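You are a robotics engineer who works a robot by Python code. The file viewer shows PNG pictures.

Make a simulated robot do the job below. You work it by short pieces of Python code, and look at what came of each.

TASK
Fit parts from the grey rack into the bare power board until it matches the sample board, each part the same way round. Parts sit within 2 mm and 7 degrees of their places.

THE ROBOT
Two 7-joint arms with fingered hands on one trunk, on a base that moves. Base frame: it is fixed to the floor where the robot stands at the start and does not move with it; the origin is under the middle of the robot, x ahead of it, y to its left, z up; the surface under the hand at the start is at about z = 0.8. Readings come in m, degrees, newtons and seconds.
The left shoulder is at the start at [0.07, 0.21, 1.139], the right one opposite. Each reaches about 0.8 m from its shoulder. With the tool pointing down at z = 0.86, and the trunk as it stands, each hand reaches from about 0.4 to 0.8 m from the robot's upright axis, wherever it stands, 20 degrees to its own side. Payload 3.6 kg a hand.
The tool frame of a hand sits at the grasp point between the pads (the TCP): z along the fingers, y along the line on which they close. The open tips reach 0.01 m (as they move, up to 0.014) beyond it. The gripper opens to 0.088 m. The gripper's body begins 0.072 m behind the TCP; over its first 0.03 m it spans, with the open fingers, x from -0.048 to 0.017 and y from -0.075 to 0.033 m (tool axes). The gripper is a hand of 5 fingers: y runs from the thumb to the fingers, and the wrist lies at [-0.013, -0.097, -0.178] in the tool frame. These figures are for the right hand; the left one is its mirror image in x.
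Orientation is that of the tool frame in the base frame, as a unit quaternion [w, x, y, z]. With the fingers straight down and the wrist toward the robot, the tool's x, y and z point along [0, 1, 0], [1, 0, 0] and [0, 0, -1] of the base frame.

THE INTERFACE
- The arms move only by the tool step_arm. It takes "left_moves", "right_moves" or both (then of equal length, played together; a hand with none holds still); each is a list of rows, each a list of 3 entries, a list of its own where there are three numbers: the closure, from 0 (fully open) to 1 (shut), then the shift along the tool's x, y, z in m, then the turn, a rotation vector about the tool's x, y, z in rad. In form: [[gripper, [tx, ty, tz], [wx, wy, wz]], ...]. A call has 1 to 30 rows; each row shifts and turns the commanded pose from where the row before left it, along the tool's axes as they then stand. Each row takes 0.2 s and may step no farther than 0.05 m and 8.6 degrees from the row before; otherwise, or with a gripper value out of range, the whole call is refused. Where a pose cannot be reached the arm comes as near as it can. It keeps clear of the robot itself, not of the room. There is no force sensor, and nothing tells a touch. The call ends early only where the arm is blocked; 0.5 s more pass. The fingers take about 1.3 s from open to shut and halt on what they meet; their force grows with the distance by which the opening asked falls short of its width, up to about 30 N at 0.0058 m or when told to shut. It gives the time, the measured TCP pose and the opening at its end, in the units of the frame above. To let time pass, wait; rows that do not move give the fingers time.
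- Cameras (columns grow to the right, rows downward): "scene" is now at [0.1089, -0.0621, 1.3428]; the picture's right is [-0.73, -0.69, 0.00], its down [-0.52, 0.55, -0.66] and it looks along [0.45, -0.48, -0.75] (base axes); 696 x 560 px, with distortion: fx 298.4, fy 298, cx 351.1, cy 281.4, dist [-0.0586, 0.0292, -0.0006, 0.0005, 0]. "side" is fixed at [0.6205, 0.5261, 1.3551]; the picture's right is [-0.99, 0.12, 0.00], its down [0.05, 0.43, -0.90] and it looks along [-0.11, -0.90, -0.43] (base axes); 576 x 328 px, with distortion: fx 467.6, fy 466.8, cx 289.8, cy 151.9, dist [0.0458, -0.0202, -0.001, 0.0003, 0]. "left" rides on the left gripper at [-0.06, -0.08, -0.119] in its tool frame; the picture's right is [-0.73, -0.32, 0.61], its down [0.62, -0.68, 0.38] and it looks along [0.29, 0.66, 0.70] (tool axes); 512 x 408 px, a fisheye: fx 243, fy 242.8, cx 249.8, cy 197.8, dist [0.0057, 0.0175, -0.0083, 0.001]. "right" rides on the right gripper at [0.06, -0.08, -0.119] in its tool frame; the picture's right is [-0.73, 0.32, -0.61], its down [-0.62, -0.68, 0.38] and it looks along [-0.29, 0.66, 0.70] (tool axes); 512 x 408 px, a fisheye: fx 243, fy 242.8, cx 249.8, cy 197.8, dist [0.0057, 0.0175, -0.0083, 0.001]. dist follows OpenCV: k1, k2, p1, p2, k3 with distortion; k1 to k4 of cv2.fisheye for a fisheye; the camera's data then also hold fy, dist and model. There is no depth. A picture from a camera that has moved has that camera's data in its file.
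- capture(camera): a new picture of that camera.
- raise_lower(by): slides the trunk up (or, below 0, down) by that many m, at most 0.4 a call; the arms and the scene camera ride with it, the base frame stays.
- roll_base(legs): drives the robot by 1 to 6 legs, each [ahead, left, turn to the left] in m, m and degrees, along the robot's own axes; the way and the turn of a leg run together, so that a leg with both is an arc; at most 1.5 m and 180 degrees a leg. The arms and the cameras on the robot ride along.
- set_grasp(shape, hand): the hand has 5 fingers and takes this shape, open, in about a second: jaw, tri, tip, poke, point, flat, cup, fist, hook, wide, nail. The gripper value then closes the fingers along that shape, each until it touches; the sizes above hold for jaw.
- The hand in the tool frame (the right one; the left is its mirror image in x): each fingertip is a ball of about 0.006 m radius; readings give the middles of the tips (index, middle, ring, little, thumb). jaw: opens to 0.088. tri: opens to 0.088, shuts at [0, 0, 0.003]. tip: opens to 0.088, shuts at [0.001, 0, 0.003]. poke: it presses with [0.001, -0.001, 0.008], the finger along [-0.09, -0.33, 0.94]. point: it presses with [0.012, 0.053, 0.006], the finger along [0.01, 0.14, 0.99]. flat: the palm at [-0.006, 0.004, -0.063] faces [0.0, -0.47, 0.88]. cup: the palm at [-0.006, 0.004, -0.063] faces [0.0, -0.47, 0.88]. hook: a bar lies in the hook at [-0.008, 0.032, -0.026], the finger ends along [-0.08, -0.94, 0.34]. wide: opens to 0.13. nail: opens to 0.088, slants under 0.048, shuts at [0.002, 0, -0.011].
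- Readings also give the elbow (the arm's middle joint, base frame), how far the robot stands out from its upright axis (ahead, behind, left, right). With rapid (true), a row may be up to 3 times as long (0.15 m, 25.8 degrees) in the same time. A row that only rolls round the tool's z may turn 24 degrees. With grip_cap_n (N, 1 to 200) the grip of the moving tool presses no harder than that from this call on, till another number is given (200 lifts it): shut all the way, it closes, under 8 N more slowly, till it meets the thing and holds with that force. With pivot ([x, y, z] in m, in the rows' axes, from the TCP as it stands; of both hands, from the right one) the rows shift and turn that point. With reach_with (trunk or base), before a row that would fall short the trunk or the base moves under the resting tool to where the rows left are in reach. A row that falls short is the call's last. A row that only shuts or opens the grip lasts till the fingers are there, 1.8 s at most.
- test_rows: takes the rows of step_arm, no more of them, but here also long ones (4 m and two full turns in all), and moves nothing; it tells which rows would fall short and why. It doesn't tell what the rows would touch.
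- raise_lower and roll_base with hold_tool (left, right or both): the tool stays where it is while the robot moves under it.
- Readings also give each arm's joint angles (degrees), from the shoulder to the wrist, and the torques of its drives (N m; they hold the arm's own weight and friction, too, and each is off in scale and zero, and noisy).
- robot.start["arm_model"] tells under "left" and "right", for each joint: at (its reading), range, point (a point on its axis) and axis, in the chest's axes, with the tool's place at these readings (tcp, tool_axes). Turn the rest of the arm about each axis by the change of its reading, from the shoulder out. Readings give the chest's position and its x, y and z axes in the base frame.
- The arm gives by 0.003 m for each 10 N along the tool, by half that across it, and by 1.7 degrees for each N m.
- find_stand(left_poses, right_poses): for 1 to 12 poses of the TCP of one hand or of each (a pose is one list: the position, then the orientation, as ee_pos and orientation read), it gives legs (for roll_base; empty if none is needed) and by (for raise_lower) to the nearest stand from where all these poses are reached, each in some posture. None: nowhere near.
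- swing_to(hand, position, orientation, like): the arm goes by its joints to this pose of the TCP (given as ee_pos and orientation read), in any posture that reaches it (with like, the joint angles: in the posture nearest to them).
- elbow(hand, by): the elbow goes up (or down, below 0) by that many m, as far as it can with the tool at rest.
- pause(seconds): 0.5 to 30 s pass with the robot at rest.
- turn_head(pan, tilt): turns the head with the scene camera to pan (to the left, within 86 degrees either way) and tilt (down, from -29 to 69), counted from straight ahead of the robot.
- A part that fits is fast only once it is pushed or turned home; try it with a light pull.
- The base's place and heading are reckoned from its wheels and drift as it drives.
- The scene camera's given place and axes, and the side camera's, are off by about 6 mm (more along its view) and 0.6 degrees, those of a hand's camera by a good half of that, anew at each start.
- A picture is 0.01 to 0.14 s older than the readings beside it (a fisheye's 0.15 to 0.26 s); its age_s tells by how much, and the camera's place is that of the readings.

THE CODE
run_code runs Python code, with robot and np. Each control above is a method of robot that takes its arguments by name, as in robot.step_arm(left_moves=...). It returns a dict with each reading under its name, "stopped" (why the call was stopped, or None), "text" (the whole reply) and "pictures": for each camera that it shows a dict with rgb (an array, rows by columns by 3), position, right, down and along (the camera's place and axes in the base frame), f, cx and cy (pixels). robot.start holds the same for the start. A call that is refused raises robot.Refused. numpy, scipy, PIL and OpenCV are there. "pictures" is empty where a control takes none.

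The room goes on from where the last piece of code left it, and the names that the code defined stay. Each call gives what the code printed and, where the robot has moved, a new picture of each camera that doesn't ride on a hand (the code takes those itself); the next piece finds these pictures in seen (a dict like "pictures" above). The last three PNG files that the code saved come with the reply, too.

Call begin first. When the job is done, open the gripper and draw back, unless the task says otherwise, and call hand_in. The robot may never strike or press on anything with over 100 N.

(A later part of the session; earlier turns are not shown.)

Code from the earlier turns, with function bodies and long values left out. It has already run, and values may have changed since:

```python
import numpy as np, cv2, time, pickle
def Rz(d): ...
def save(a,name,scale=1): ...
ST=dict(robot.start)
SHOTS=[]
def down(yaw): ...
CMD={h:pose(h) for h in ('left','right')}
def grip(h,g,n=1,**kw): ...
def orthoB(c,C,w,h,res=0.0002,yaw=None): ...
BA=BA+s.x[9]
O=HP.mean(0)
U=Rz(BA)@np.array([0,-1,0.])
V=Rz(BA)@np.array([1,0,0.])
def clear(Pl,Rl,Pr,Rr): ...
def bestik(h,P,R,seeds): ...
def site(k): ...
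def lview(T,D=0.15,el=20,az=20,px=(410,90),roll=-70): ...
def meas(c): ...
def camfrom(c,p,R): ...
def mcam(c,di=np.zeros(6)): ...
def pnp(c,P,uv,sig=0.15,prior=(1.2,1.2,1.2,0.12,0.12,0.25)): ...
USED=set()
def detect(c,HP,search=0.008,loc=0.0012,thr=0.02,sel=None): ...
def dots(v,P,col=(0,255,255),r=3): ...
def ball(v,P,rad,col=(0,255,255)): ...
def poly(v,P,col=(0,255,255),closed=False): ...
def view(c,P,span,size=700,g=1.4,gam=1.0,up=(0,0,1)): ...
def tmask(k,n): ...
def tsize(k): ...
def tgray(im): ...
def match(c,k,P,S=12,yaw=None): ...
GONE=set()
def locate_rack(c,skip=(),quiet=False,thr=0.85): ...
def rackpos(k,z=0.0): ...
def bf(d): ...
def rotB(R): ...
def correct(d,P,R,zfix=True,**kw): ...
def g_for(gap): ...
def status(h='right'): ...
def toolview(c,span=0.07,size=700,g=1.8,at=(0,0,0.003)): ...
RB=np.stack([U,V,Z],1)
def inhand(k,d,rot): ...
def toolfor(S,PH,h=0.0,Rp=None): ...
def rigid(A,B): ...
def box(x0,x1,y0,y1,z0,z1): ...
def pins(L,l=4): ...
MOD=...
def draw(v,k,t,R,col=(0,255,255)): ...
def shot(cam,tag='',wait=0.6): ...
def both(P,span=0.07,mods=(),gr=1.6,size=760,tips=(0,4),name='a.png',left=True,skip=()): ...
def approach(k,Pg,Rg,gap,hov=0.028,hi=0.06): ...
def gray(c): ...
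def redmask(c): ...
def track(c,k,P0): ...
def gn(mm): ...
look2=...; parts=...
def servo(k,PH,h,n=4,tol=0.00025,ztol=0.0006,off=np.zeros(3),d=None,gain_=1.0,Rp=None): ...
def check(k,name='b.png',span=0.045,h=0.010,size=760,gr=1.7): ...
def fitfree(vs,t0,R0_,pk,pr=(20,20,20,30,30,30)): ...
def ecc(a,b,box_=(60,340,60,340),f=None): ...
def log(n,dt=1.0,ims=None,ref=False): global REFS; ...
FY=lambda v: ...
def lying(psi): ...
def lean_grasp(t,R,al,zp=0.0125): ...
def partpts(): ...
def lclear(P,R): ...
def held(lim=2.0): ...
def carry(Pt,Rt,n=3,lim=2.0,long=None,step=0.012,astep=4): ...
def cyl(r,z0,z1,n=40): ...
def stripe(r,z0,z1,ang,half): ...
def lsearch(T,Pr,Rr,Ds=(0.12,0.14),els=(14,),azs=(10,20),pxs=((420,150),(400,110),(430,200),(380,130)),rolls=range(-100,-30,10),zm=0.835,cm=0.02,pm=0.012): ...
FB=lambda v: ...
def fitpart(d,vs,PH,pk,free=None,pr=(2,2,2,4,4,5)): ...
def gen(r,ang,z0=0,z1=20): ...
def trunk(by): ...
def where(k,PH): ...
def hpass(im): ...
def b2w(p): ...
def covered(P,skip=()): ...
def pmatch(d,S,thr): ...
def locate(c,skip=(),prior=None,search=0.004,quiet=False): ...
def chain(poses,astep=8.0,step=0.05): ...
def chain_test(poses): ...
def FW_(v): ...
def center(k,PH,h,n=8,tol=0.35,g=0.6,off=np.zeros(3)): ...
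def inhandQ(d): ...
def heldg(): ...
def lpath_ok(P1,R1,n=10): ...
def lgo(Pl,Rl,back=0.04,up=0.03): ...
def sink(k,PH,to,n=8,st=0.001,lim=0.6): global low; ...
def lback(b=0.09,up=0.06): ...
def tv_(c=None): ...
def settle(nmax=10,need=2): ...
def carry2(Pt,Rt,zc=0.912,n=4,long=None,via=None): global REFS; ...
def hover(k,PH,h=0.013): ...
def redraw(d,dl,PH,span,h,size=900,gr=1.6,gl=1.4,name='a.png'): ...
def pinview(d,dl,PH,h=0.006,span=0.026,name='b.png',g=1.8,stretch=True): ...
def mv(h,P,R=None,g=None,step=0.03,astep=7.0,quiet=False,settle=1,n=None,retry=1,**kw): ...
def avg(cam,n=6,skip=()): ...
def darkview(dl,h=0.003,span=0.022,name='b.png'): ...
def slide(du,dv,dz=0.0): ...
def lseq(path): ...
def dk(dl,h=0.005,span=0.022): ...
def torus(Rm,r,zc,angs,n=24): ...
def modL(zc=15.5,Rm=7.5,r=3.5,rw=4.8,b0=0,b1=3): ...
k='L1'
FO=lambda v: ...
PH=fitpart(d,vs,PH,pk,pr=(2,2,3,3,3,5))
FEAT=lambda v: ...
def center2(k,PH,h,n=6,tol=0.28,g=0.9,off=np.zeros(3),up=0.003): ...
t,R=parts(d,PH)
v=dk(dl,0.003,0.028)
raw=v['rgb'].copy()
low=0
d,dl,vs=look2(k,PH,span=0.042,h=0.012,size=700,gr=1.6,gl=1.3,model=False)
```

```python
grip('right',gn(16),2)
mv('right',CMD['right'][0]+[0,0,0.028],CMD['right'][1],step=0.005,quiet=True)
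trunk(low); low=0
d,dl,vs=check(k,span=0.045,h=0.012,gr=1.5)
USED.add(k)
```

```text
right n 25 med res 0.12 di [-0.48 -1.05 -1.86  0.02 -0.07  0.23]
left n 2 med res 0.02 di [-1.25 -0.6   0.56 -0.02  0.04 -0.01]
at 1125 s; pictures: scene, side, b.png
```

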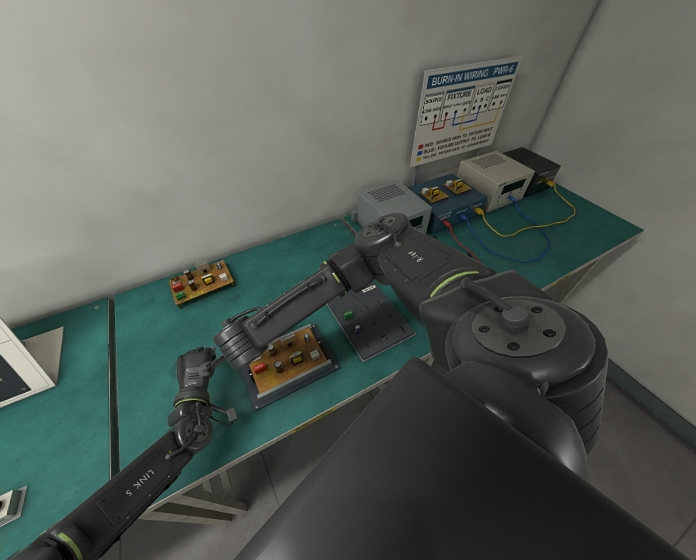

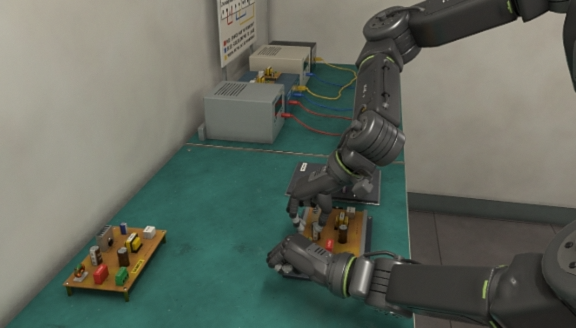

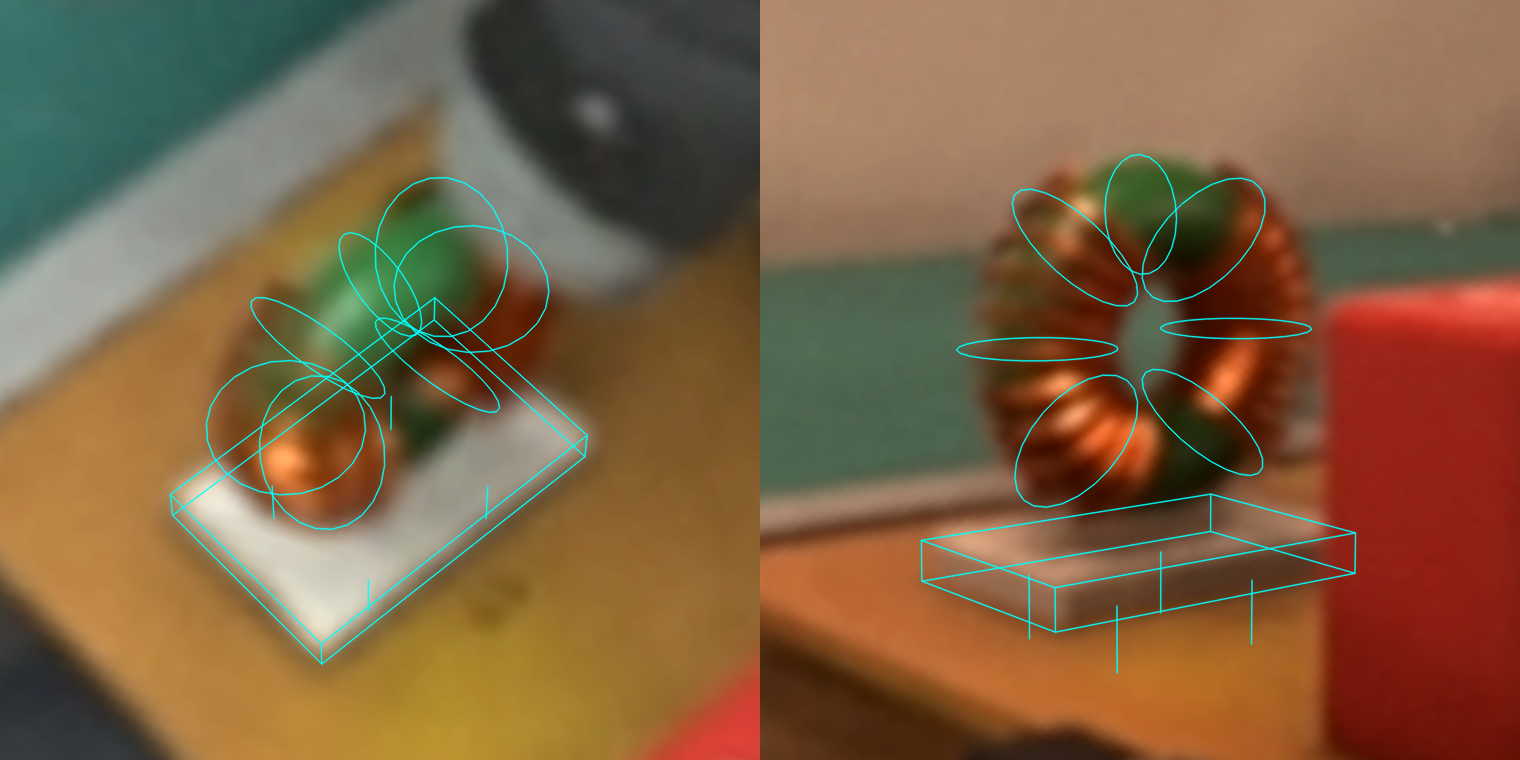

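```python
mv('right',CMD['right'][0]+[0,0,0.045],CMD['right'][1],quiet=True)
Pl,Rl=CMD['left']; P_=Pl-U*0.06-V*0.04+[0,0,0.015]; m=lpath_ok(P_,Rl); assert m[0]>0.015 and m[1]>0.01; mv('left',P_,Rl)
J=rackpos('J1'); S=site('J1'); print(J,S)
print('A: pick BA+180, place BA')
chain_test([(O+[0,0,0.1],down(BA+30)),(J+[0,0,0.11],down(BA+100)),(J+[0,0,0.11],down(BA+180)),(J+[0,0,0.018],down(BA+180)),(J+[0,0,0.1],down(BA+180)),(J+[0,0,0.1],down(BA+100)),((J+S)/2+[0,0,0.085],down(BA+50)),(S+[0,0,0.075],down(BA)),(S+[0,0,0.018],down(BA))])
print('B: pick BA, place BA+180')
chain_test([(J+[0,0,0.11],down(BA)),(J+[0,0,0.018],down(BA)),(J+[0,0,0.1],down(BA)),(J+[0,0,0.1],down(BA+80)),((J+S)/2+[0,0,0.085],down(BA+130)),(S+[0,0,0.075],down(BA+180)),(S+[0,0,0.018],down(BA+180))])
```

```text
min clear hand/parts/z [0.047 0.04  0.839]
left cmd [0.5629 0.0002 0.8755] read-cmd mm [-1.9  1.9  1.5] deg [ 0.01  0.09 -0.13] gap 0.0805 q [  49   26 -102   78  -72  -44  123]
[ 0.4301 -0.4025  0.8103] [ 0.4318 -0.1279  0.8315]
A: pick BA+180, place BA
20 every row is in reach
B: pick BA, place BA+180
15 every row is in reach
at 1127 s; pictures: scene, side
```

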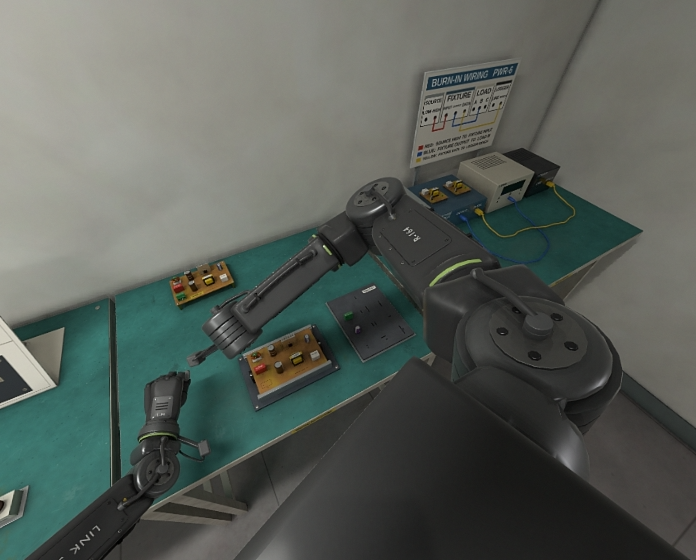

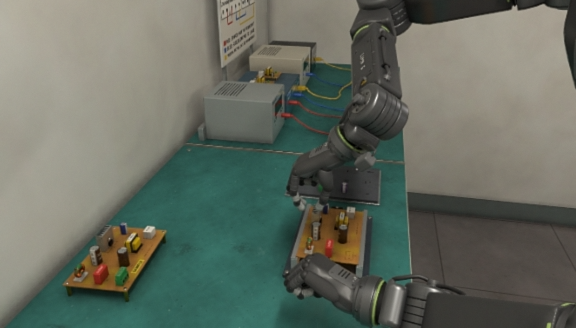

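```python
mv('right',O+[0,0,0.1],down(BA+30),quiet=True); mv('right',J+[0,0,0.11],down(BA+90),quiet=True)
VJ=[]; Rq=down(BA+90)
for off,h in [((0.06,-0.08),0.062),((0.06,0.07),0.05),((-0.03,-0.075),0.062)]:
    P=rackpos('J1',h)-Rq@np.array([off[0],off[1],0]); print(P,bf(P-O))
    mv('right',P+[0,0,0.015],Rq,quiet=True); mv('right',P,Rq,quiet=True)
    VJ.append(locate_rack(shot('right','J1')))
mv('right',J+[0,0,0.11],Rq,quiet=True); Rq=down(BA+180); mv('right',J+[0,0,0.11],Rq)
for off,h in [((0.06,0.02),0.05),((0,0),0.05)]:
    P=rackpos('J1',h)-Rq@np.array([off[0],off[1],0]); print(P,bf(P-O))
    mv('right',P+[0,0,0.015],Rq,quiet=True); mv('right',P,Rq,quiet=True)
    VJ.append(locate_rack(shot('right','J1')))
vj=[view(d,rackpos('J1',0.010),0.04,600,1.8) for d in VJ]
im=np.ascontiguousarray(np.clip(orthoB(VJ[0],rackpos('J1',0.020),0.03,0.03,res=0.00005)*1.6,0,255).astype(np.uint8))
for x in np.arange(-10,11,5):
    p=int(round(300+x/0.05)); cv2.line(im,(p,0),(p,15),(255,0,0),1); cv2.line(im,(0,p),(15,p),(255,0,0),1)
cv2.drawMarker(im,(300,300),(255,0,0),cv2.MARKER_CROSS,14,1)
save(np.vstack([np.hstack([v['rgb'] for v in vj[:3]]),np.hstack([vj[3]['rgb'],vj[4]['rgb'],im])]),'a.png')
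```

```text
[ 0.512  -0.3451  0.8723] [117.72 107.54  40.77]
rack ['P', 'J1'] [0.13 1.39] di [-0.07 -0.83 -0.51 -0.   -0.   -0.1 ]
[ 0.4654 -0.4876  0.8603] [267.72 107.54  28.77]
rack ['P', 'J1', 'KIT'] [0.13 0.74 0.03] di [-0.28 -0.54 -0.17 -0.    0.01  0.06]
[ 0.4249 -0.3218  0.8723] [122.72  17.54  40.77]
rack ['P'] [0.05] di [-1.29 -0.95 -0.26 -0.    0.   -0.03]
right cmd [ 0.4301 -0.4025  0.9203] read-cmd mm [-0.8 -1.1 -0.1] deg [ 0.13 -0.19 -0.12] gap 0.014 q [  95   46 -145   66  135  -81 -163]
[ 0.4678 -0.3516  0.8603] [137.72  67.54  28.77]
rack ['P'] [0.03] di [-0.25 -0.65  0.03 -0.    0.    0.04]
[ 0.4301 -0.4025  0.8603] [197.72  47.54  28.77]
rack ['KIT'] [0.06] di [ 0.63 -1.7   0.23 -0.01 -0.    0.02]
at 1150 s; pictures: scene, side, a.png
```

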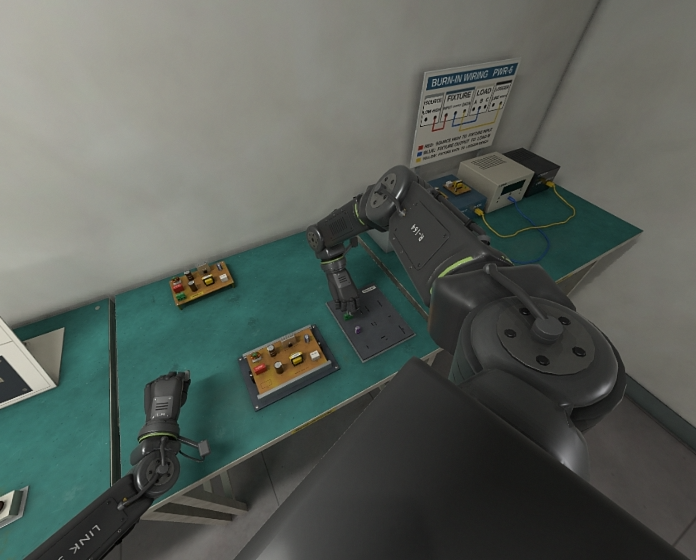

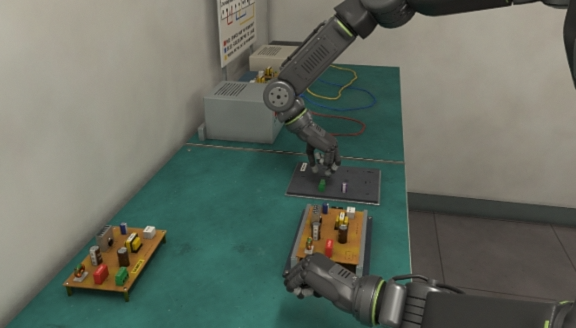

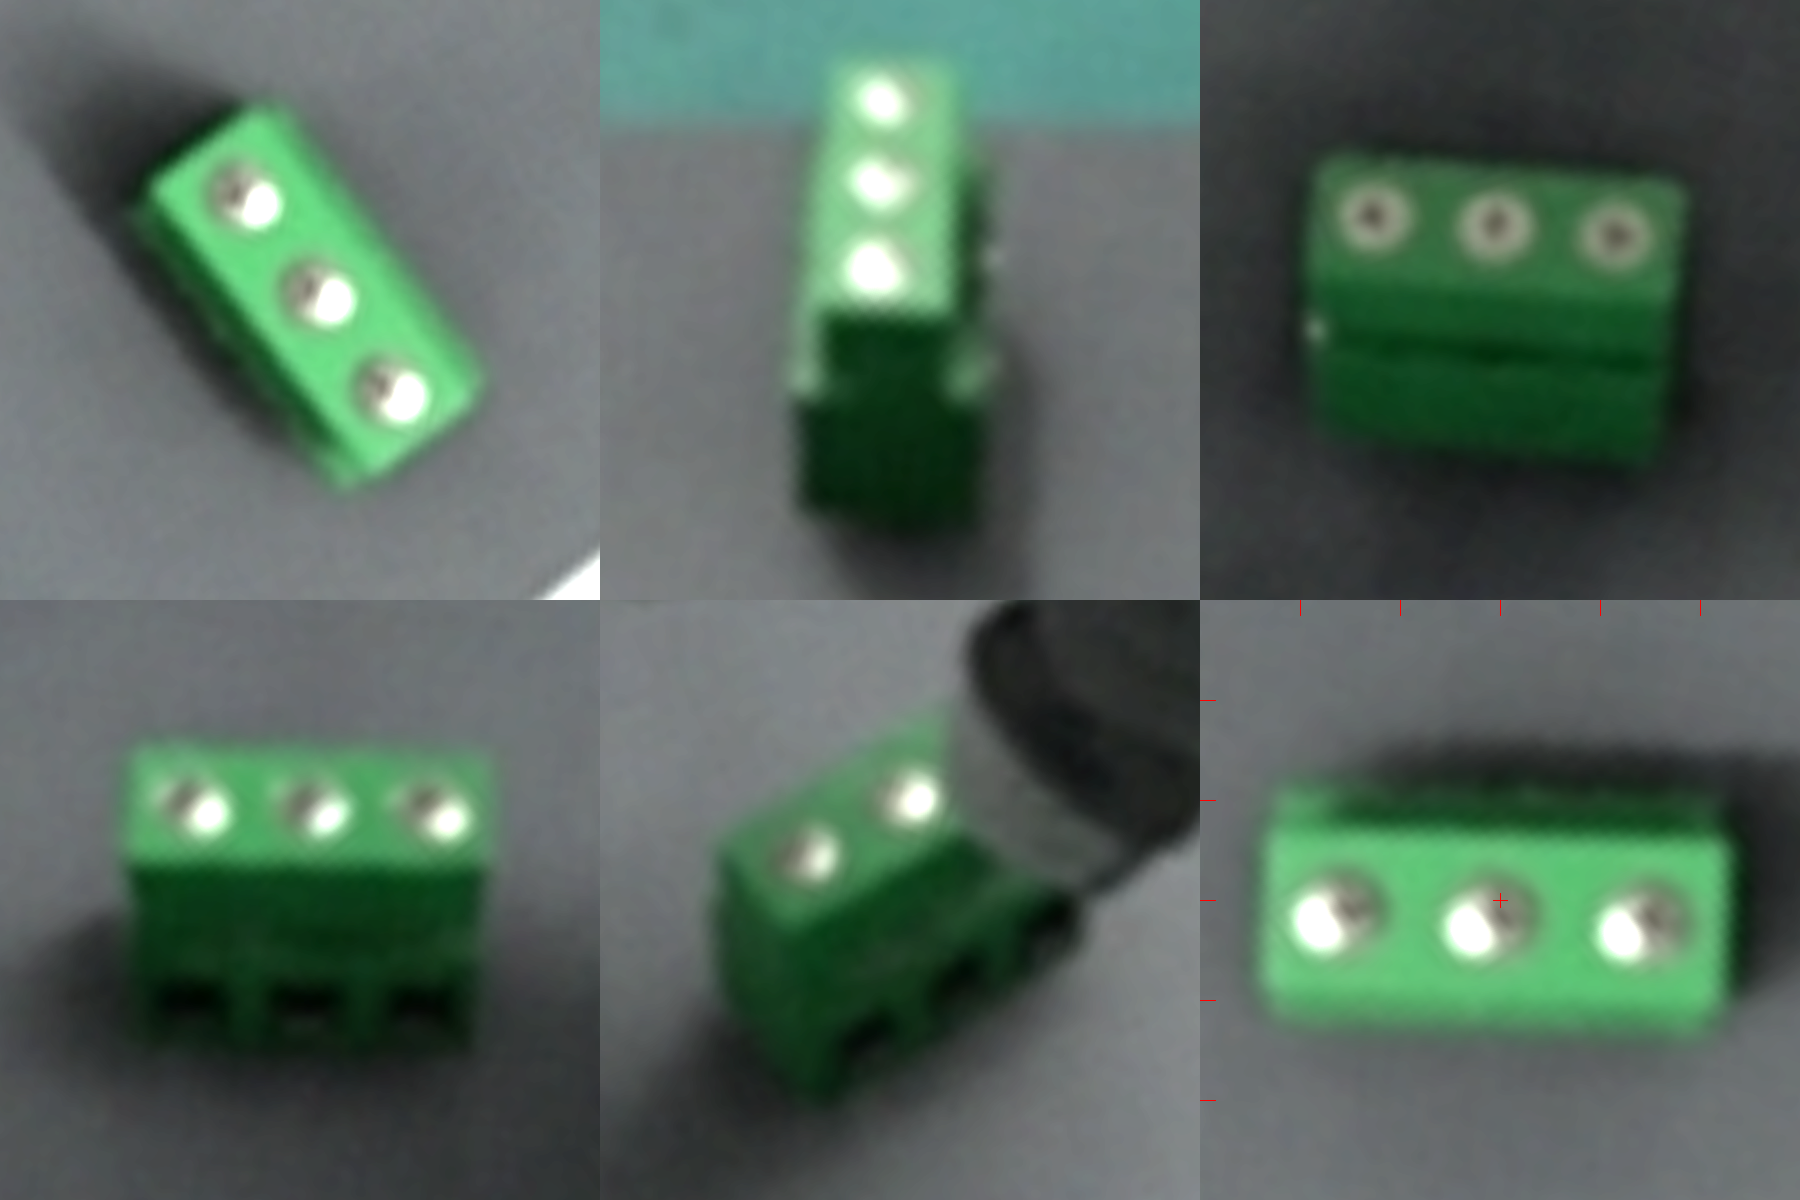

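```python
def ringxy(x,y,z,r,n=16):
    a=np.linspace(0,2*np.pi,n+1); return np.c_[x+r*np.cos(a),y+r*np.sin(a),np.full(n+1,z)]*1e-3
def modJ(w=11.5,yl=6.3,zl=12,u0=-3.8,u1=4.6,H=20,ys=0.4):
    return box(-w,w,-yl,yl,0,zl)+box(-w,w,u0,u1,zl,H)+[ringxy(x,ys,H,2.3) for x in(-7.5,0,7.5)]+pins([(-7.5,0),(0,0),(7.5,0)])
MOD['J1']=modJ()
print('C1 height',np.concatenate(MOD['C1']).max(0)*1000)
vj=[view(d,rackpos('J1',0.010),0.04,500,1.8) for d in VJ[1:]]
for v in vj: draw(v,'J1',rackpos('J1'),Rz(180)@RB)
save(np.hstack([v['rgb'] for v in vj]),'a.png')
k='J1'; src='J1'; Rg=down(BA+180)
Pg=rackpos(src,0.0208)-V*0.0005
d=approach(src,Pg,Rg,0.024,hov=0.02,hi=0.03)
PH=inhand(src,d,180); t,R=parts(d,PH); dG=d
v=view(d,rackpos(src,0.012),0.05,800,1.8); raw=v['rgb'].copy(); draw(v,k,t,R); save(np.hstack([raw,v['rgb']]),'b.png'); status()
```

```text
C1 height [12.8  5.8 20.6]
right cmd [ 0.4296 -0.4023  0.8611] read-cmd mm [-0.8 -1.5  0.8] deg [ 0.13 -0.19 -0.12] gap 0.0251 q [  82   42 -138   55  134  -80 -166]
rack ['KIT'] [0.04] di [-0.02 -1.36  0.3  -0.01 -0.   -0.03]
  correct by [ -1.9   -0.78 -14.97] [-0.15 -0.13  0.17]
  correct by [-0.03 -0.77 -4.9 ] [ 0.1   0.17 -0.3 ]
rack ['KIT'] [0.05] di [ 1.41 -1.5   0.1  -0.   -0.    0.1 ]
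left over [ 0.73 -0.05  0.05] [ 0.03  0.11 -0.09]
gap 0.0251 tips [[8.2, 19.5, 3.4], [-7.0, 18.7, 2.9], [0.3, -20.3, 3.0]]
at 1156 s; pictures: scene, side, a.png, b.png
```

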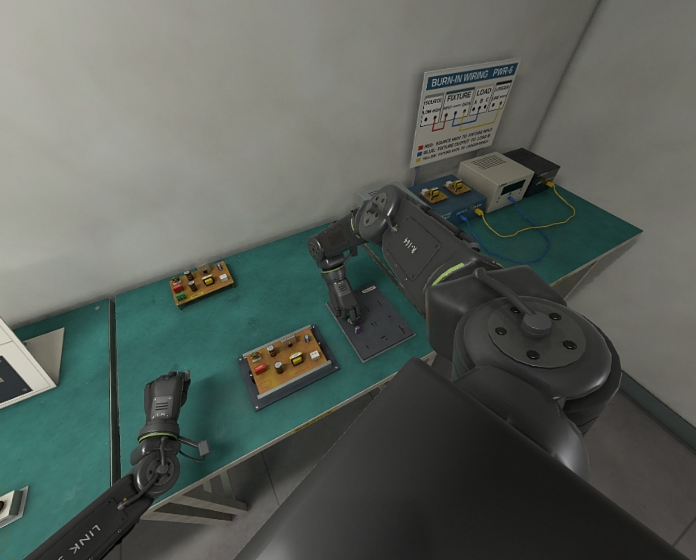

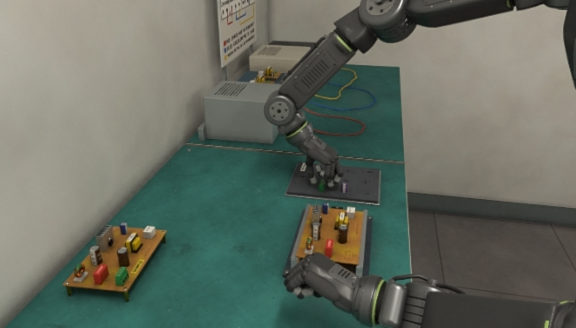

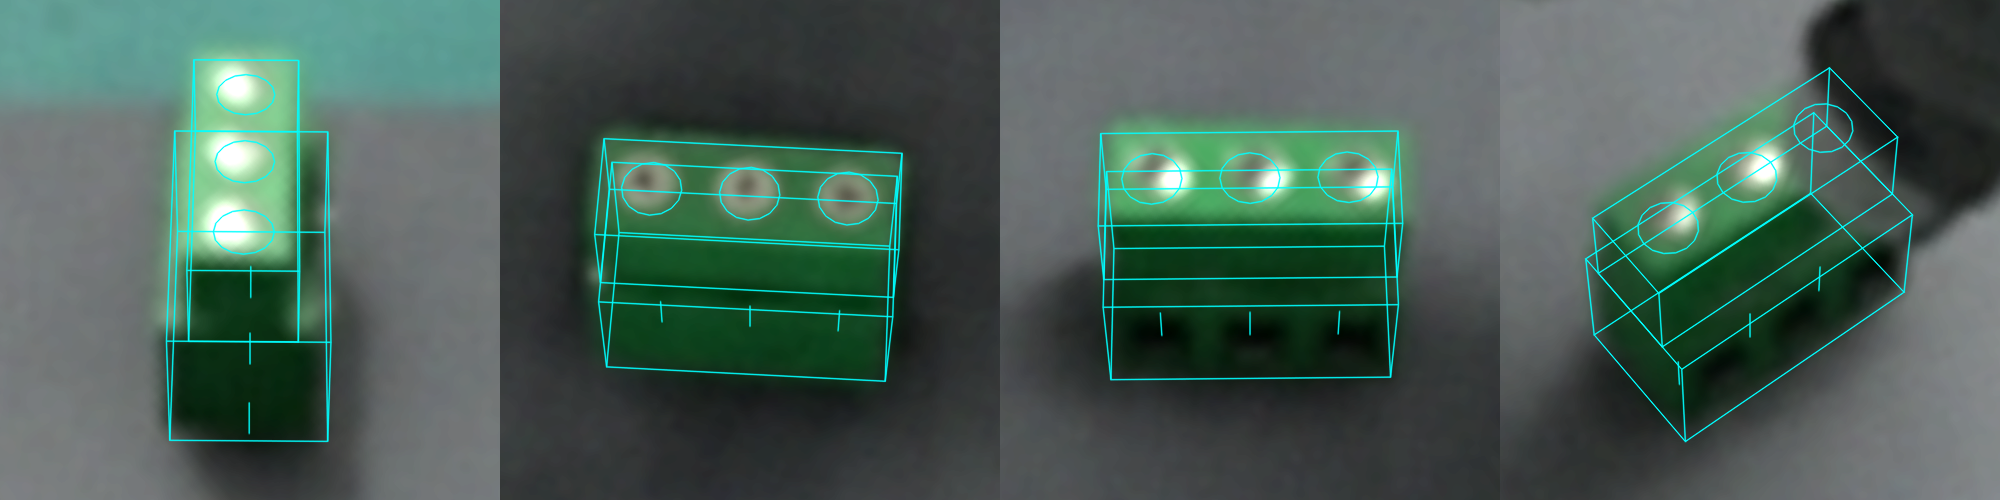

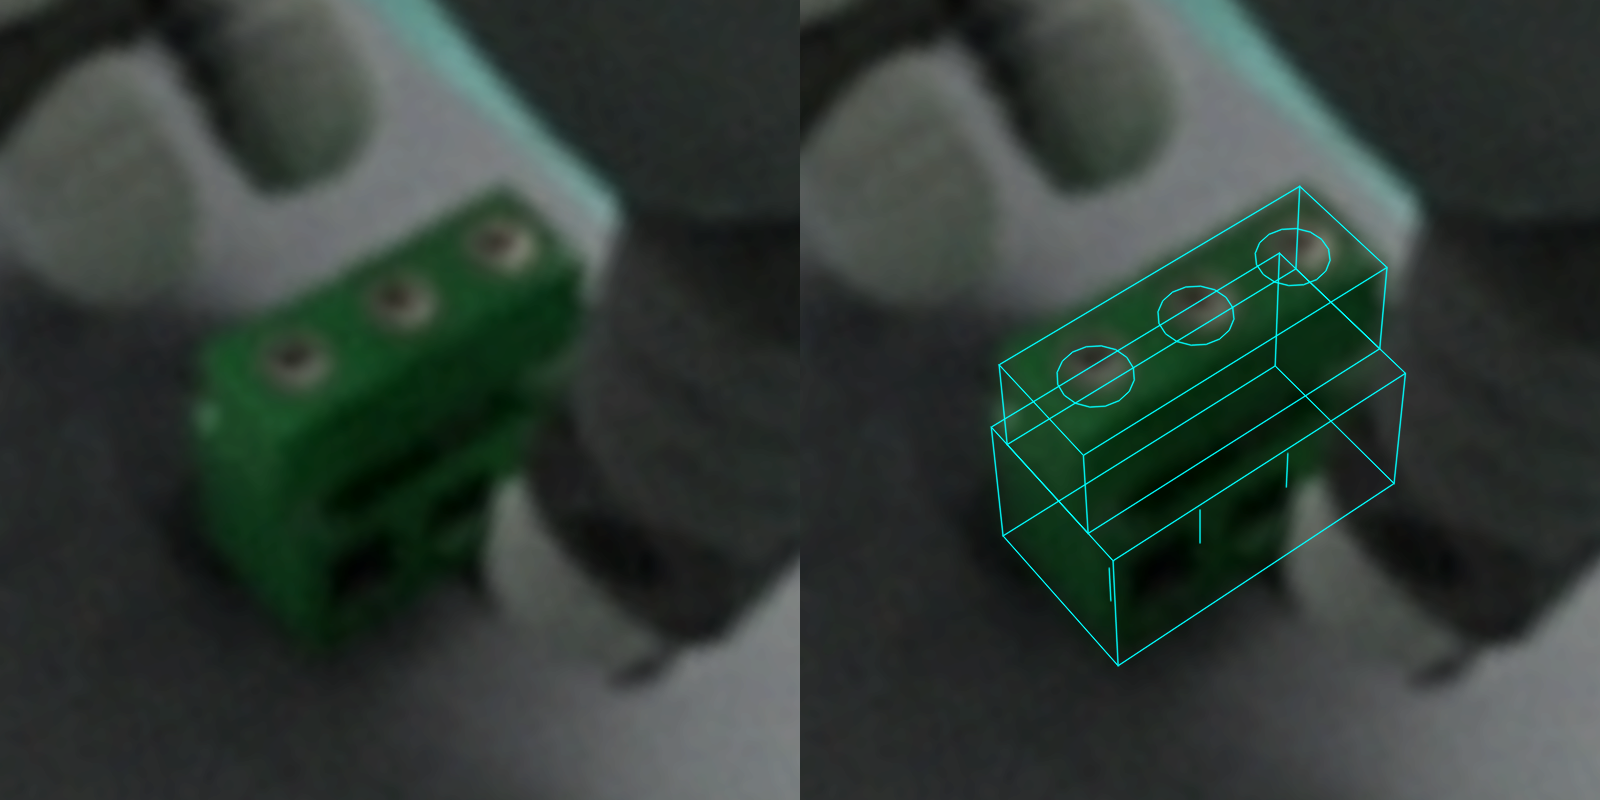

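```python
Pg2=Pg+[0,0,0.0004]-U*0.0006-V*0.0002
correct(d,Pg2,Rg,step=0.002); d=locate_rack(shot('right',k)); print('left over',bf(d['P']-Pg2),rotB(d['R']@Rg.T))
t0=rackpos(src)-U*0.0006-V*0.0003+[0,0,0.0007]
PH=(d['R'].T@(t0-d['P']), d['R'].T@Rz(180)@RB); print(PH[0]*1000)
FG=lambda v: np.clip(v[...,1].astype(np.float32)-0.5*(v[...,0].astype(np.float32)+v[...,2]),0,None)
TRK=(0,0,0.005); FEAT=FG
REFS=d; ims=[tv_(d)]
grip('right',gn(17),2); log(1,0.6)
grip('right',gn(11.6),2); print(settle(5)); ims.append(tv_())
save(np.hstack(ims),'a.png')
```

```text
correct by [-1.33 -0.15  0.35] [-0.03 -0.11  0.09]
rack ['KIT'] [0.05] di [ 0.98 -1.48  0.2  -0.   -0.    0.06]
left over [-0.14 -0.14  0.35] [ 0.02  0.09 -0.13]
[ 0.1734 -0.5301 20.8524]
1158.9 0.0165 [[7.1, 15.3, 3.1], [-7.1, 14.4, 3.8], [0.0, -15.1, 3.4]] (array([-0.48, -0.1 ]), -2.3)
1161.0 0.0136 [[8.2, 11.9, 2.5], [-6.5, 11.4, 3.5], [-0.2, -13.0, 1.3]] (array([-0.84, -0.46]), -4.5)
1162.0 0.0136 [[8.2, 11.9, 2.5], [-6.5, 11.4, 3.5], [-0.2, -13.0, 1.3]] (array([-0.82, -0.41]), -4.4)
1163.0 0.0136 [[8.2, 11.9, 2.5], [-6.5, 11.4, 3.5], [-0.2, -13.0, 1.3]] (array([-0.82, -0.41]), -4.6)
True
at 1163 s; pictures: scene, side, a.png
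```

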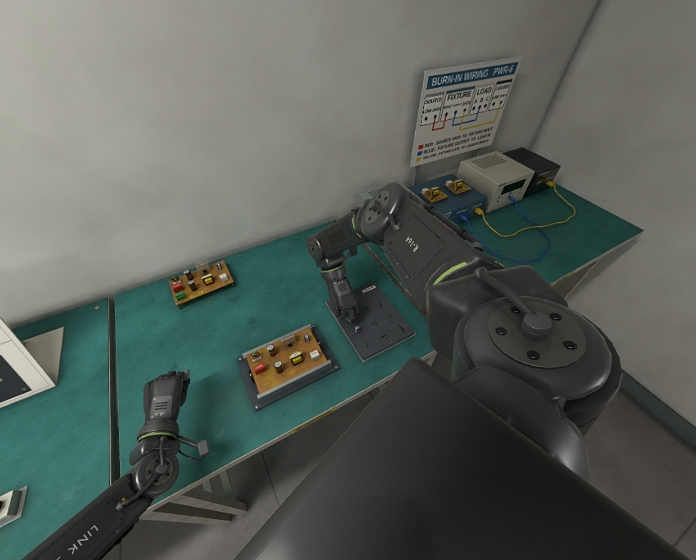

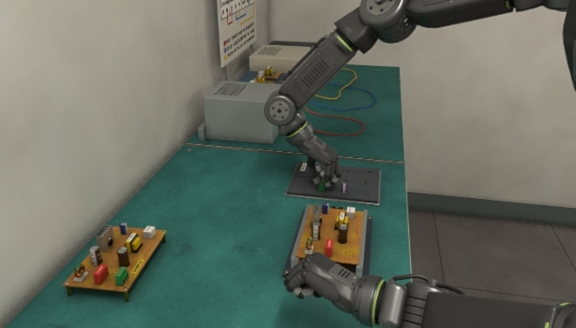

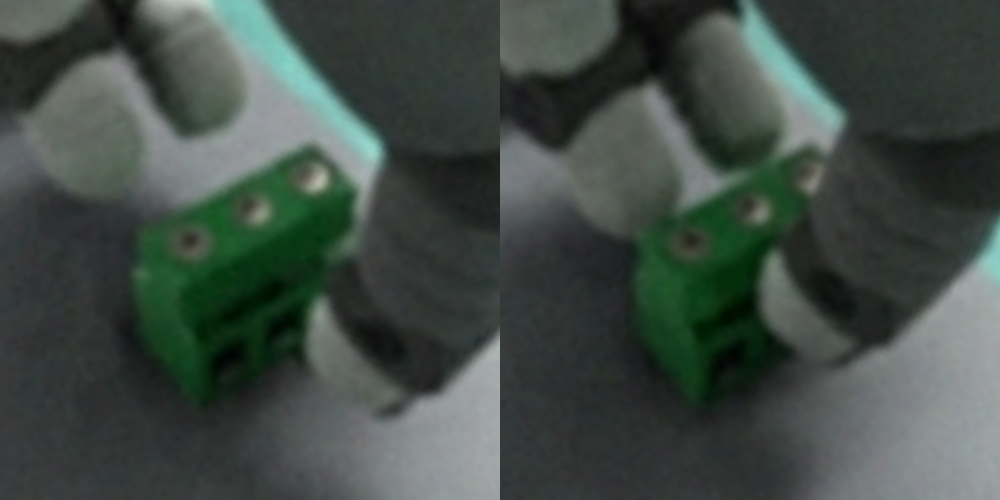

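```python
REFS=SHOTS[-1]; ims=[tv_()]
mv('right',CMD['right'][0]+[0,0,0.0025],CMD['right'][1],step=0.001,quiet=True)
print(settle(6)); ims.append(tv_())
ims.append(np.dstack([ims[0].mean(2),ims[1].mean(2),ims[1].mean(2)]).astype(np.uint8))
save(np.hstack(ims),'a.png')
```

```text
1164.9 0.0136 [[8.2, 11.9, 2.5], [-6.5, 11.4, 3.5], [-0.2, -13.0, 1.3]] (array([0.65, 1.25]), -1.0)
1165.9 0.0136 [[8.2, 11.9, 2.5], [-6.5, 11.4, 3.5], [-0.2, -13.0, 1.3]] (array([0.62, 1.25]), -0.9)
1166.9 0.0136 [[8.2, 11.9, 2.5], [-6.5, 11.4, 3.5], [-0.2, -13.0, 1.3]] (array([0.65, 1.26]), -1.1)
True
at 1167 s; pictures: scene, side, a.png
```

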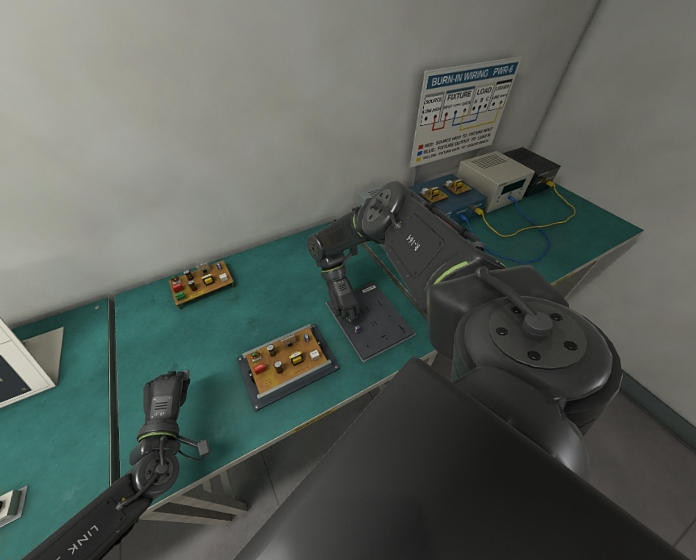

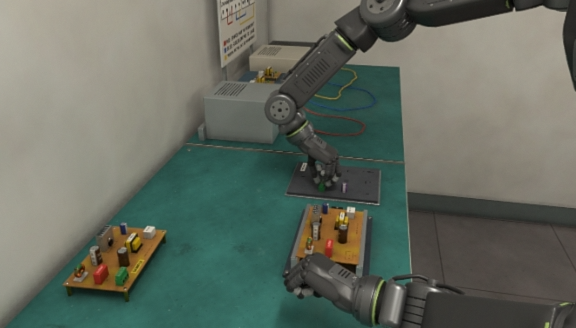

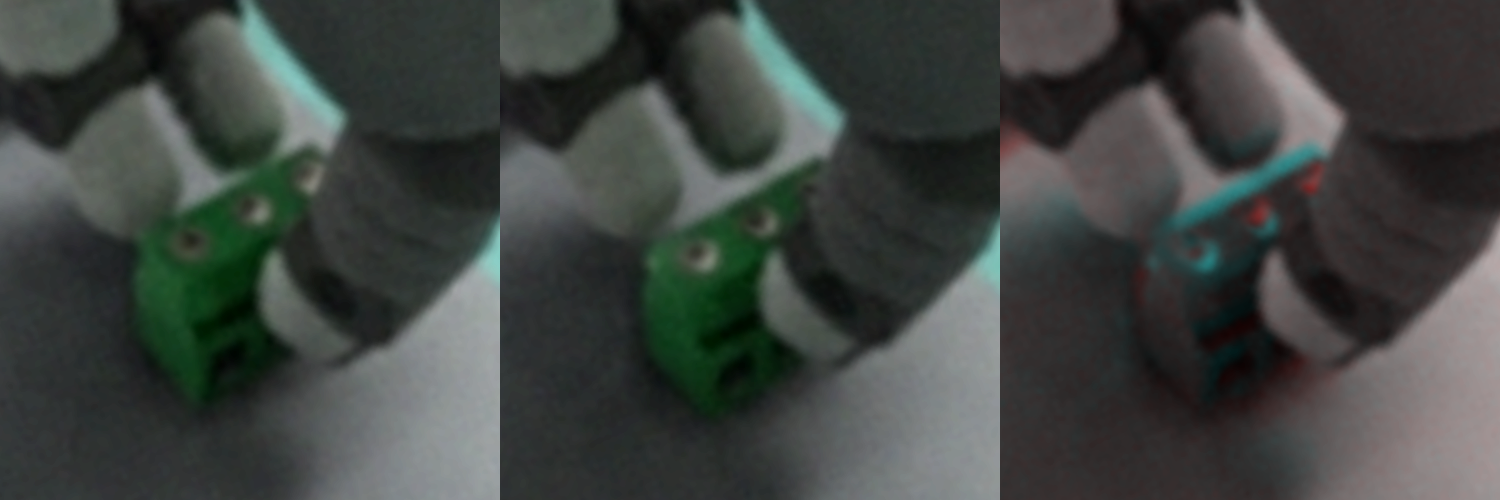

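```python
mv('right',CMD['right'][0]-[0,0,0.0030],CMD['right'][1],step=0.001,quiet=True)
d=locate_rack(shot('right',k)); PH=(d['R'].T@(t0-d['P']), d['R'].T@Rz(180)@RB); print(PH[0]*1000); status()
REFS=d; ims=[tv_(d)]
grip('right',gn(7.4),2); ok=settle(10); print(ok); ims.append(tv_()); REFS=SHOTS[-1]
if ok:
    mv('right',CMD['right'][0]+[0,0,0.0025],CMD['right'][1],step=0.001,quiet=True)
    print(settle(8,3)); ims.append(tv_())
    ims.append(np.dstack([ims[1].mean(2),ims[2].mean(2),ims[2].mean(2)]).astype(np.uint8))
save(np.hstack(ims),'a.png')
```

```text
rack ['KIT'] [0.04] di [ 0.58 -1.27  0.23 -0.   -0.    0.03]
[ 0.6236 -1.0445 20.9184]
gap 0.0136 tips [[8.2, 11.9, 2.5], [-6.5, 11.4, 3.5], [-0.2, -13.0, 1.3]]
1171.4 0.0095 [[7.0, 9.1, 2.6], [-7.2, 8.7, 2.9], [-0.6, -6.5, 1.3]] (array([-1.74, -2.3 ]), -4.5)
1172.4 0.0095 [[7.0, 8.5, 3.3], [-8.2, 8.5, 1.7], [0.3, -8.2, 2.7]] (array([-1.23, -1.8 ]), -4.8)
1173.4 0.0085 [[7.0, 8.5, 3.3], [-7.4, 9.8, 3.0], [0.3, -8.2, 2.7]] (array([-1.5 , -1.91]), -5.8)
1174.4 0.0061 [[7.3, 10.4, 3.5], [-8.6, 9.1, 3.1], [-0.1, -9.1, 2.0]] (array([-1.39, -1.66]), -5.2)
1175.4 0.0074 [[7.3, 10.4, 3.5], [-7.1, 8.5, 2.3], [-0.1, -9.1, 2.0]] (array([-1.23, -1.24]), -4.2)
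1176.4 0.0077 [[7.3, 10.4, 3.5], [-7.1, 8.5, 2.3], [-0.3, -9.8, 2.0]] (array([-1.14, -0.9 ]), -4.8)
1177.4 0.005 [[6.9, 9.2, 3.9], [-7.1, 8.5, 2.3], [0.1, -10.3, 3.1]] (array([-1.11, -1.02]), -4.1)
1178.4 0.0068 [[7.8, 9.3, 2.9], [-7.1, 8.5, 2.3], [0.1, -10.3, 3.1]] (array([-1.02, -0.79]), -4.2)
1179.4 0.0068 [[7.8, 9.3, 2.9], [-7.1, 8.5, 2.3], [0.1, -10.3, 3.1]] (array([-1.07, -0.81]), -4.0)
1180.4 0.0068 [[7.8, 9.3, 2.9], [-7.1, 8.5, 2.3], [0.1, -10.3, 3.1]] (array([-1.02, -0.78]), -3.8)
True
1182.3 0.0068 [[7.8, 9.3, 2.9], [-7.1, 8.5, 2.3], [0.1, -10.3, 3.1]] (array([-0.06,  0.18]), -0.7)
1183.3 0.0068 [[7.8, 9.3, 2.9], [-7.1, 8.5, 2.3], [0.1, -10.3, 3.1]] (array([-0.06,  0.16]), -0.6)
1184.3 0.0068 [[7.8, 9.3, 2.9], [-7.1, 8.5, 2.3], [0.1, -10.3, 3.1]] (array([-0.05,  0.19]), -0.7)
1185.3 0.0068 [[7.8, 9.3, 2.9], [-7.1, 8.5, 2.3], [0.1, -10.3, 3.1]] (array([-0.04,  0.15]), -0.8)
True
at 1185 s; pictures: scene, side, a.png
```

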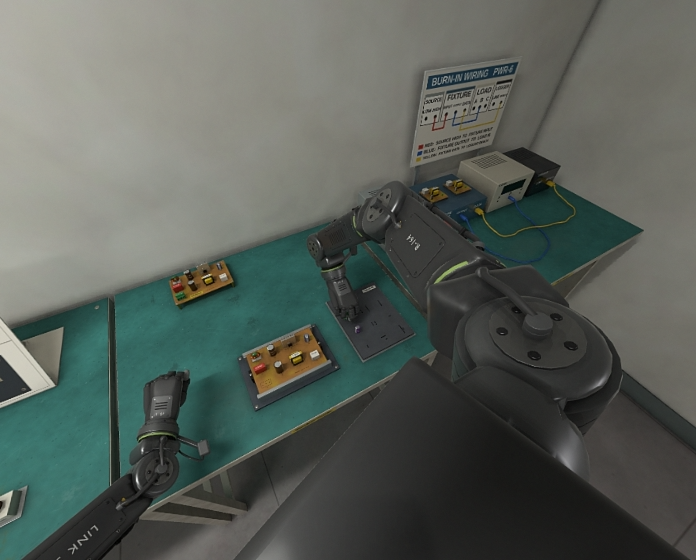

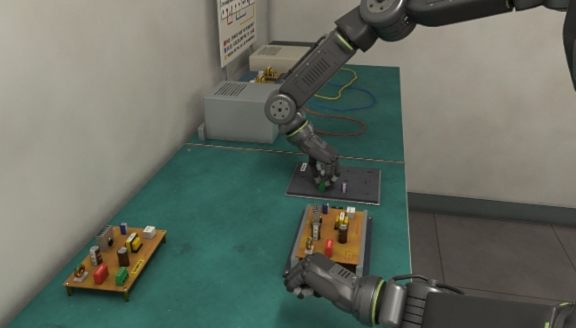

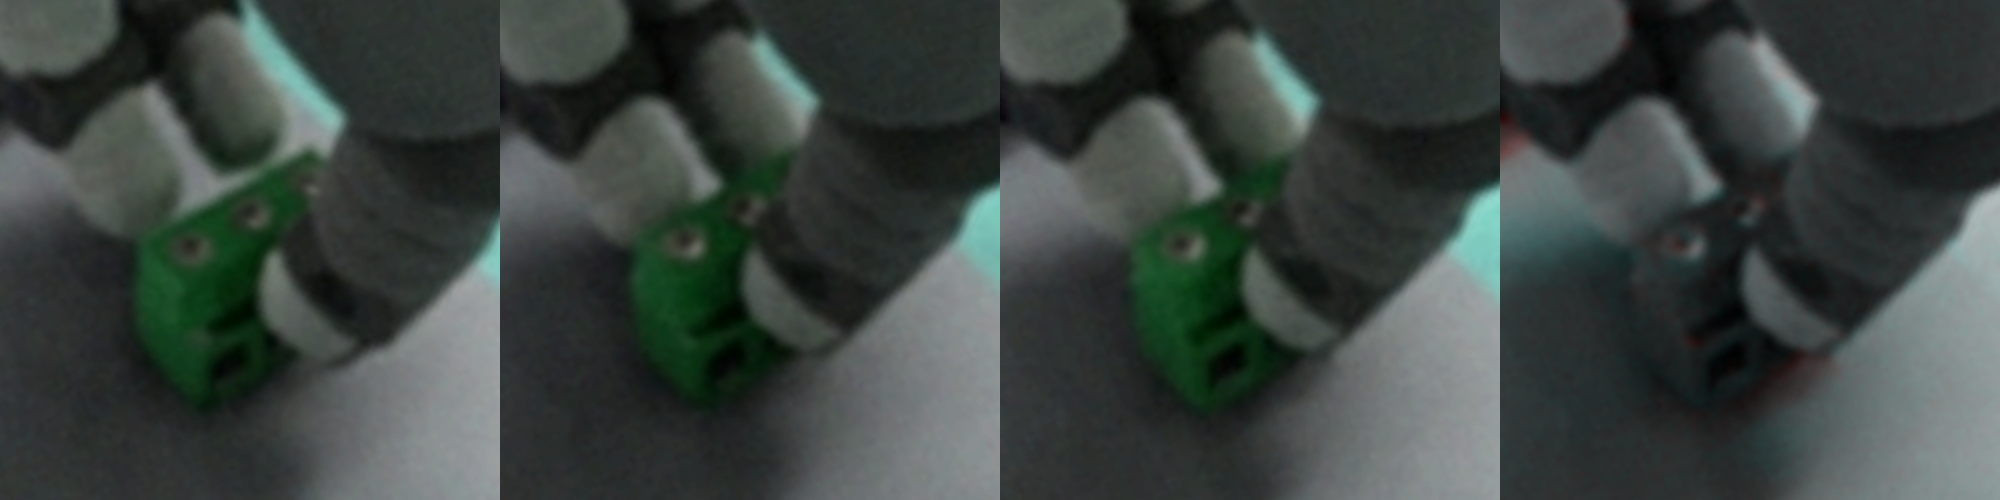

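```python
REFS=SHOTS[-1]; ims=[tv_()]
mv('right',CMD['right'][0]+[0,0,0.004],CMD['right'][1],step=0.001,quiet=True)
ok=settle(6); ims.append(tv_()); e=ecc(REFS,SHOTS[-1],f=FEAT)
assert ok and np.abs(e[0]).max()<0.8
mv('right',CMD['right'][0]+[0,0,0.010],CMD['right'][1],step=0.002,quiet=True)
assert settle(5); GONE.add('J1')
S=site(k); Pt,Rt=toolfor(S,PH,0.012); print(Pt)
p0,r0=CMD['right']; r1=Rz(-80)@r0; Pu=p0.copy(); Pu[2]=0.903; Ph=Pt.copy(); Ph[2]=0.903
chain_test([(p0,Rz(-40)@r0),(p0,r1),(Pu,r1),((Pu+Ph)/2,down(BA+50)),(Ph,Rt),(Pt-[0,0,0.013],Rt)])
for a in (-40,-80):
    mv('right',p0,Rz(a)@r0,astep=3); log(1,0.6); ims.append(tv_())
save(np.hstack(ims),'a.png')
res=lsearch(S+[0,0,0.008],Pt,Rt,Ds=(0.13,0.15),els=(11,),azs=(5,15,25,70,80),pxs=((400,110),),rolls=range(-80,-50,10),cm=0.02,pm=0.014,zm=0.83)
for r0_ in res[:40]: print(r0_)
```

```text
1187.5 0.0068 [[7.8, 9.3, 2.9], [-7.1, 8.5, 2.3], [0.1, -10.3, 3.1]] (array([-0.07, -0.01]), 0.4)
1188.5 0.0068 [[7.8, 9.3, 2.9], [-7.1, 8.5, 2.3], [0.1, -10.3, 3.1]] (array([-0.07,  0.01]), 0.3)
1189.5 0.0068 [[7.8, 9.3, 2.9], [-7.1, 8.5, 2.3], [0.1, -10.3, 3.1]] (array([-0.07, -0.02]), 0.5)
1192.1 0.0068 [[7.8, 9.3, 2.9], [-7.1, 8.5, 2.3], [0.1, -10.3, 3.1]] (array([-0.05, -0.01]), 0.2)
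1193.1 0.0068 [[7.8, 9.3, 2.9], [-7.1, 8.5, 2.3], [0.1, -10.3, 3.1]] (array([-0.05,  0.  ]), 0.3)
1194.1 0.0068 [[7.8, 9.3, 2.9], [-7.1, 8.5, 2.3], [0.1, -10.3, 3.1]] (array([-0.05, -0.02]), 0.2)
[ 0.4327 -0.1288  0.8645]
11 every row is in reach
right cmd [ 0.429  -0.3987  0.8476] read-cmd mm [-0.  -0.7  0.9] deg [-0.06 -0.    0.09] gap 0.0068 q [  72   52 -120   53  141  -74 -140]
1197.9 0.0068 [[7.8, 9.3, 2.9], [-7.1, 8.5, 2.3], [0.1, -10.3, 3.1]] (array([-0.14, -0.02]), 0.0)
right cmd [ 0.429  -0.3987  0.8476] read-cmd mm [-0.2 -0.5  0.8] deg [-0.19  0.17  0.  ] gap 0.0068 q [  66   66 -110   69  145  -52 -111]
1201.7 0.0068 [[7.8, 9.3, 2.9], [-7.1, 8.5, 2.3], [0.1, -10.3, 3.1]] (array([-0.15, -0.05]), 0.5)
(0.13, 11, 25, (400, 110), -80, 0.031, 0.841, 0.039, array([ 34.,  12., -69.,  57.,   0.,  24.,  23.]), 35)
(0.13, 11, 70, (400, 110), -80, 0.034, 0.841, 0.058, array([  3.,  10., -50.,  85.,  93.,  34., -93.]), 32)
(0.13, 11, 70, (400, 110), -70, 0.023, 0.842, 0.061, array([  3.,   9., -50.,  87.,  88.,  34., -99.]), 32)
(0.13, 11, 15, (400, 110), -80, 0.03, 0.841, 0.025, array([ 41.,   6., -73.,  41.,  -9.,  38.,  34.]), 28)
(0.13, 11, 80, (400, 110), -80, 0.032, 0.841, 0.055, array([ -1.,   6., -50.,  85.,  91.,  45., -95.]), 28)
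(0.15, 11, 25, (400, 110), -60, 0.02, 0.845, 0.066, array([ 31.,  18., -65.,  68.,  -3.,  27.,   6.]), 40)
(0.15, 11, 25, (400, 110), -70, 0.03, 0.845, 0.064, array([ 32.,  17., -66.,  64.,  -2.,  25.,  15.]), 39)
(0.15, 11, 25, (400, 110), -80, 0.041, 0.845, 0.057, array([ 34.,  16., -68.,  61.,  -2.,  23.,  25.]), 38)
(0.15, 11, 70, (400, 110), -80, 0.038, 0.845, 0.066, array([  1.,  13., -51.,  90.,  94.,  35., -94.]), 35)
(0.15, 11, 15, (400, 110), -70, 0.029, 0.845, 0.051, array([ 40.,  11., -71.,  50., -10.,  38.,  26.]), 34)
(0.15, 11, 70, (400, 110), -70, 0.021, 0.845, 0.068, array([  -1.,   11.,  -48.,   91.,   87.,   32., -100.]), 34)
(0.15, 11, 15, (400, 110), -80, 0.04, 0.845, 0.042, array([ 41.,   9., -72.,  46., -11.,  37.,  36.]), 32)
(0.15, 11, 80, (400, 110), -80, 0.03, 0.845, 0.063, array([ -5.,   7., -49.,  90.,  90.,  44., -96.]), 30)
(0.15, 11, 5, (400, 110), -70, 0.028, 0.845, 0.04, array([ 47.,  -0., -77.,  26., -10.,  57.,  29.]), 22)
at 1202 s; pictures: scene, side, a.png
```

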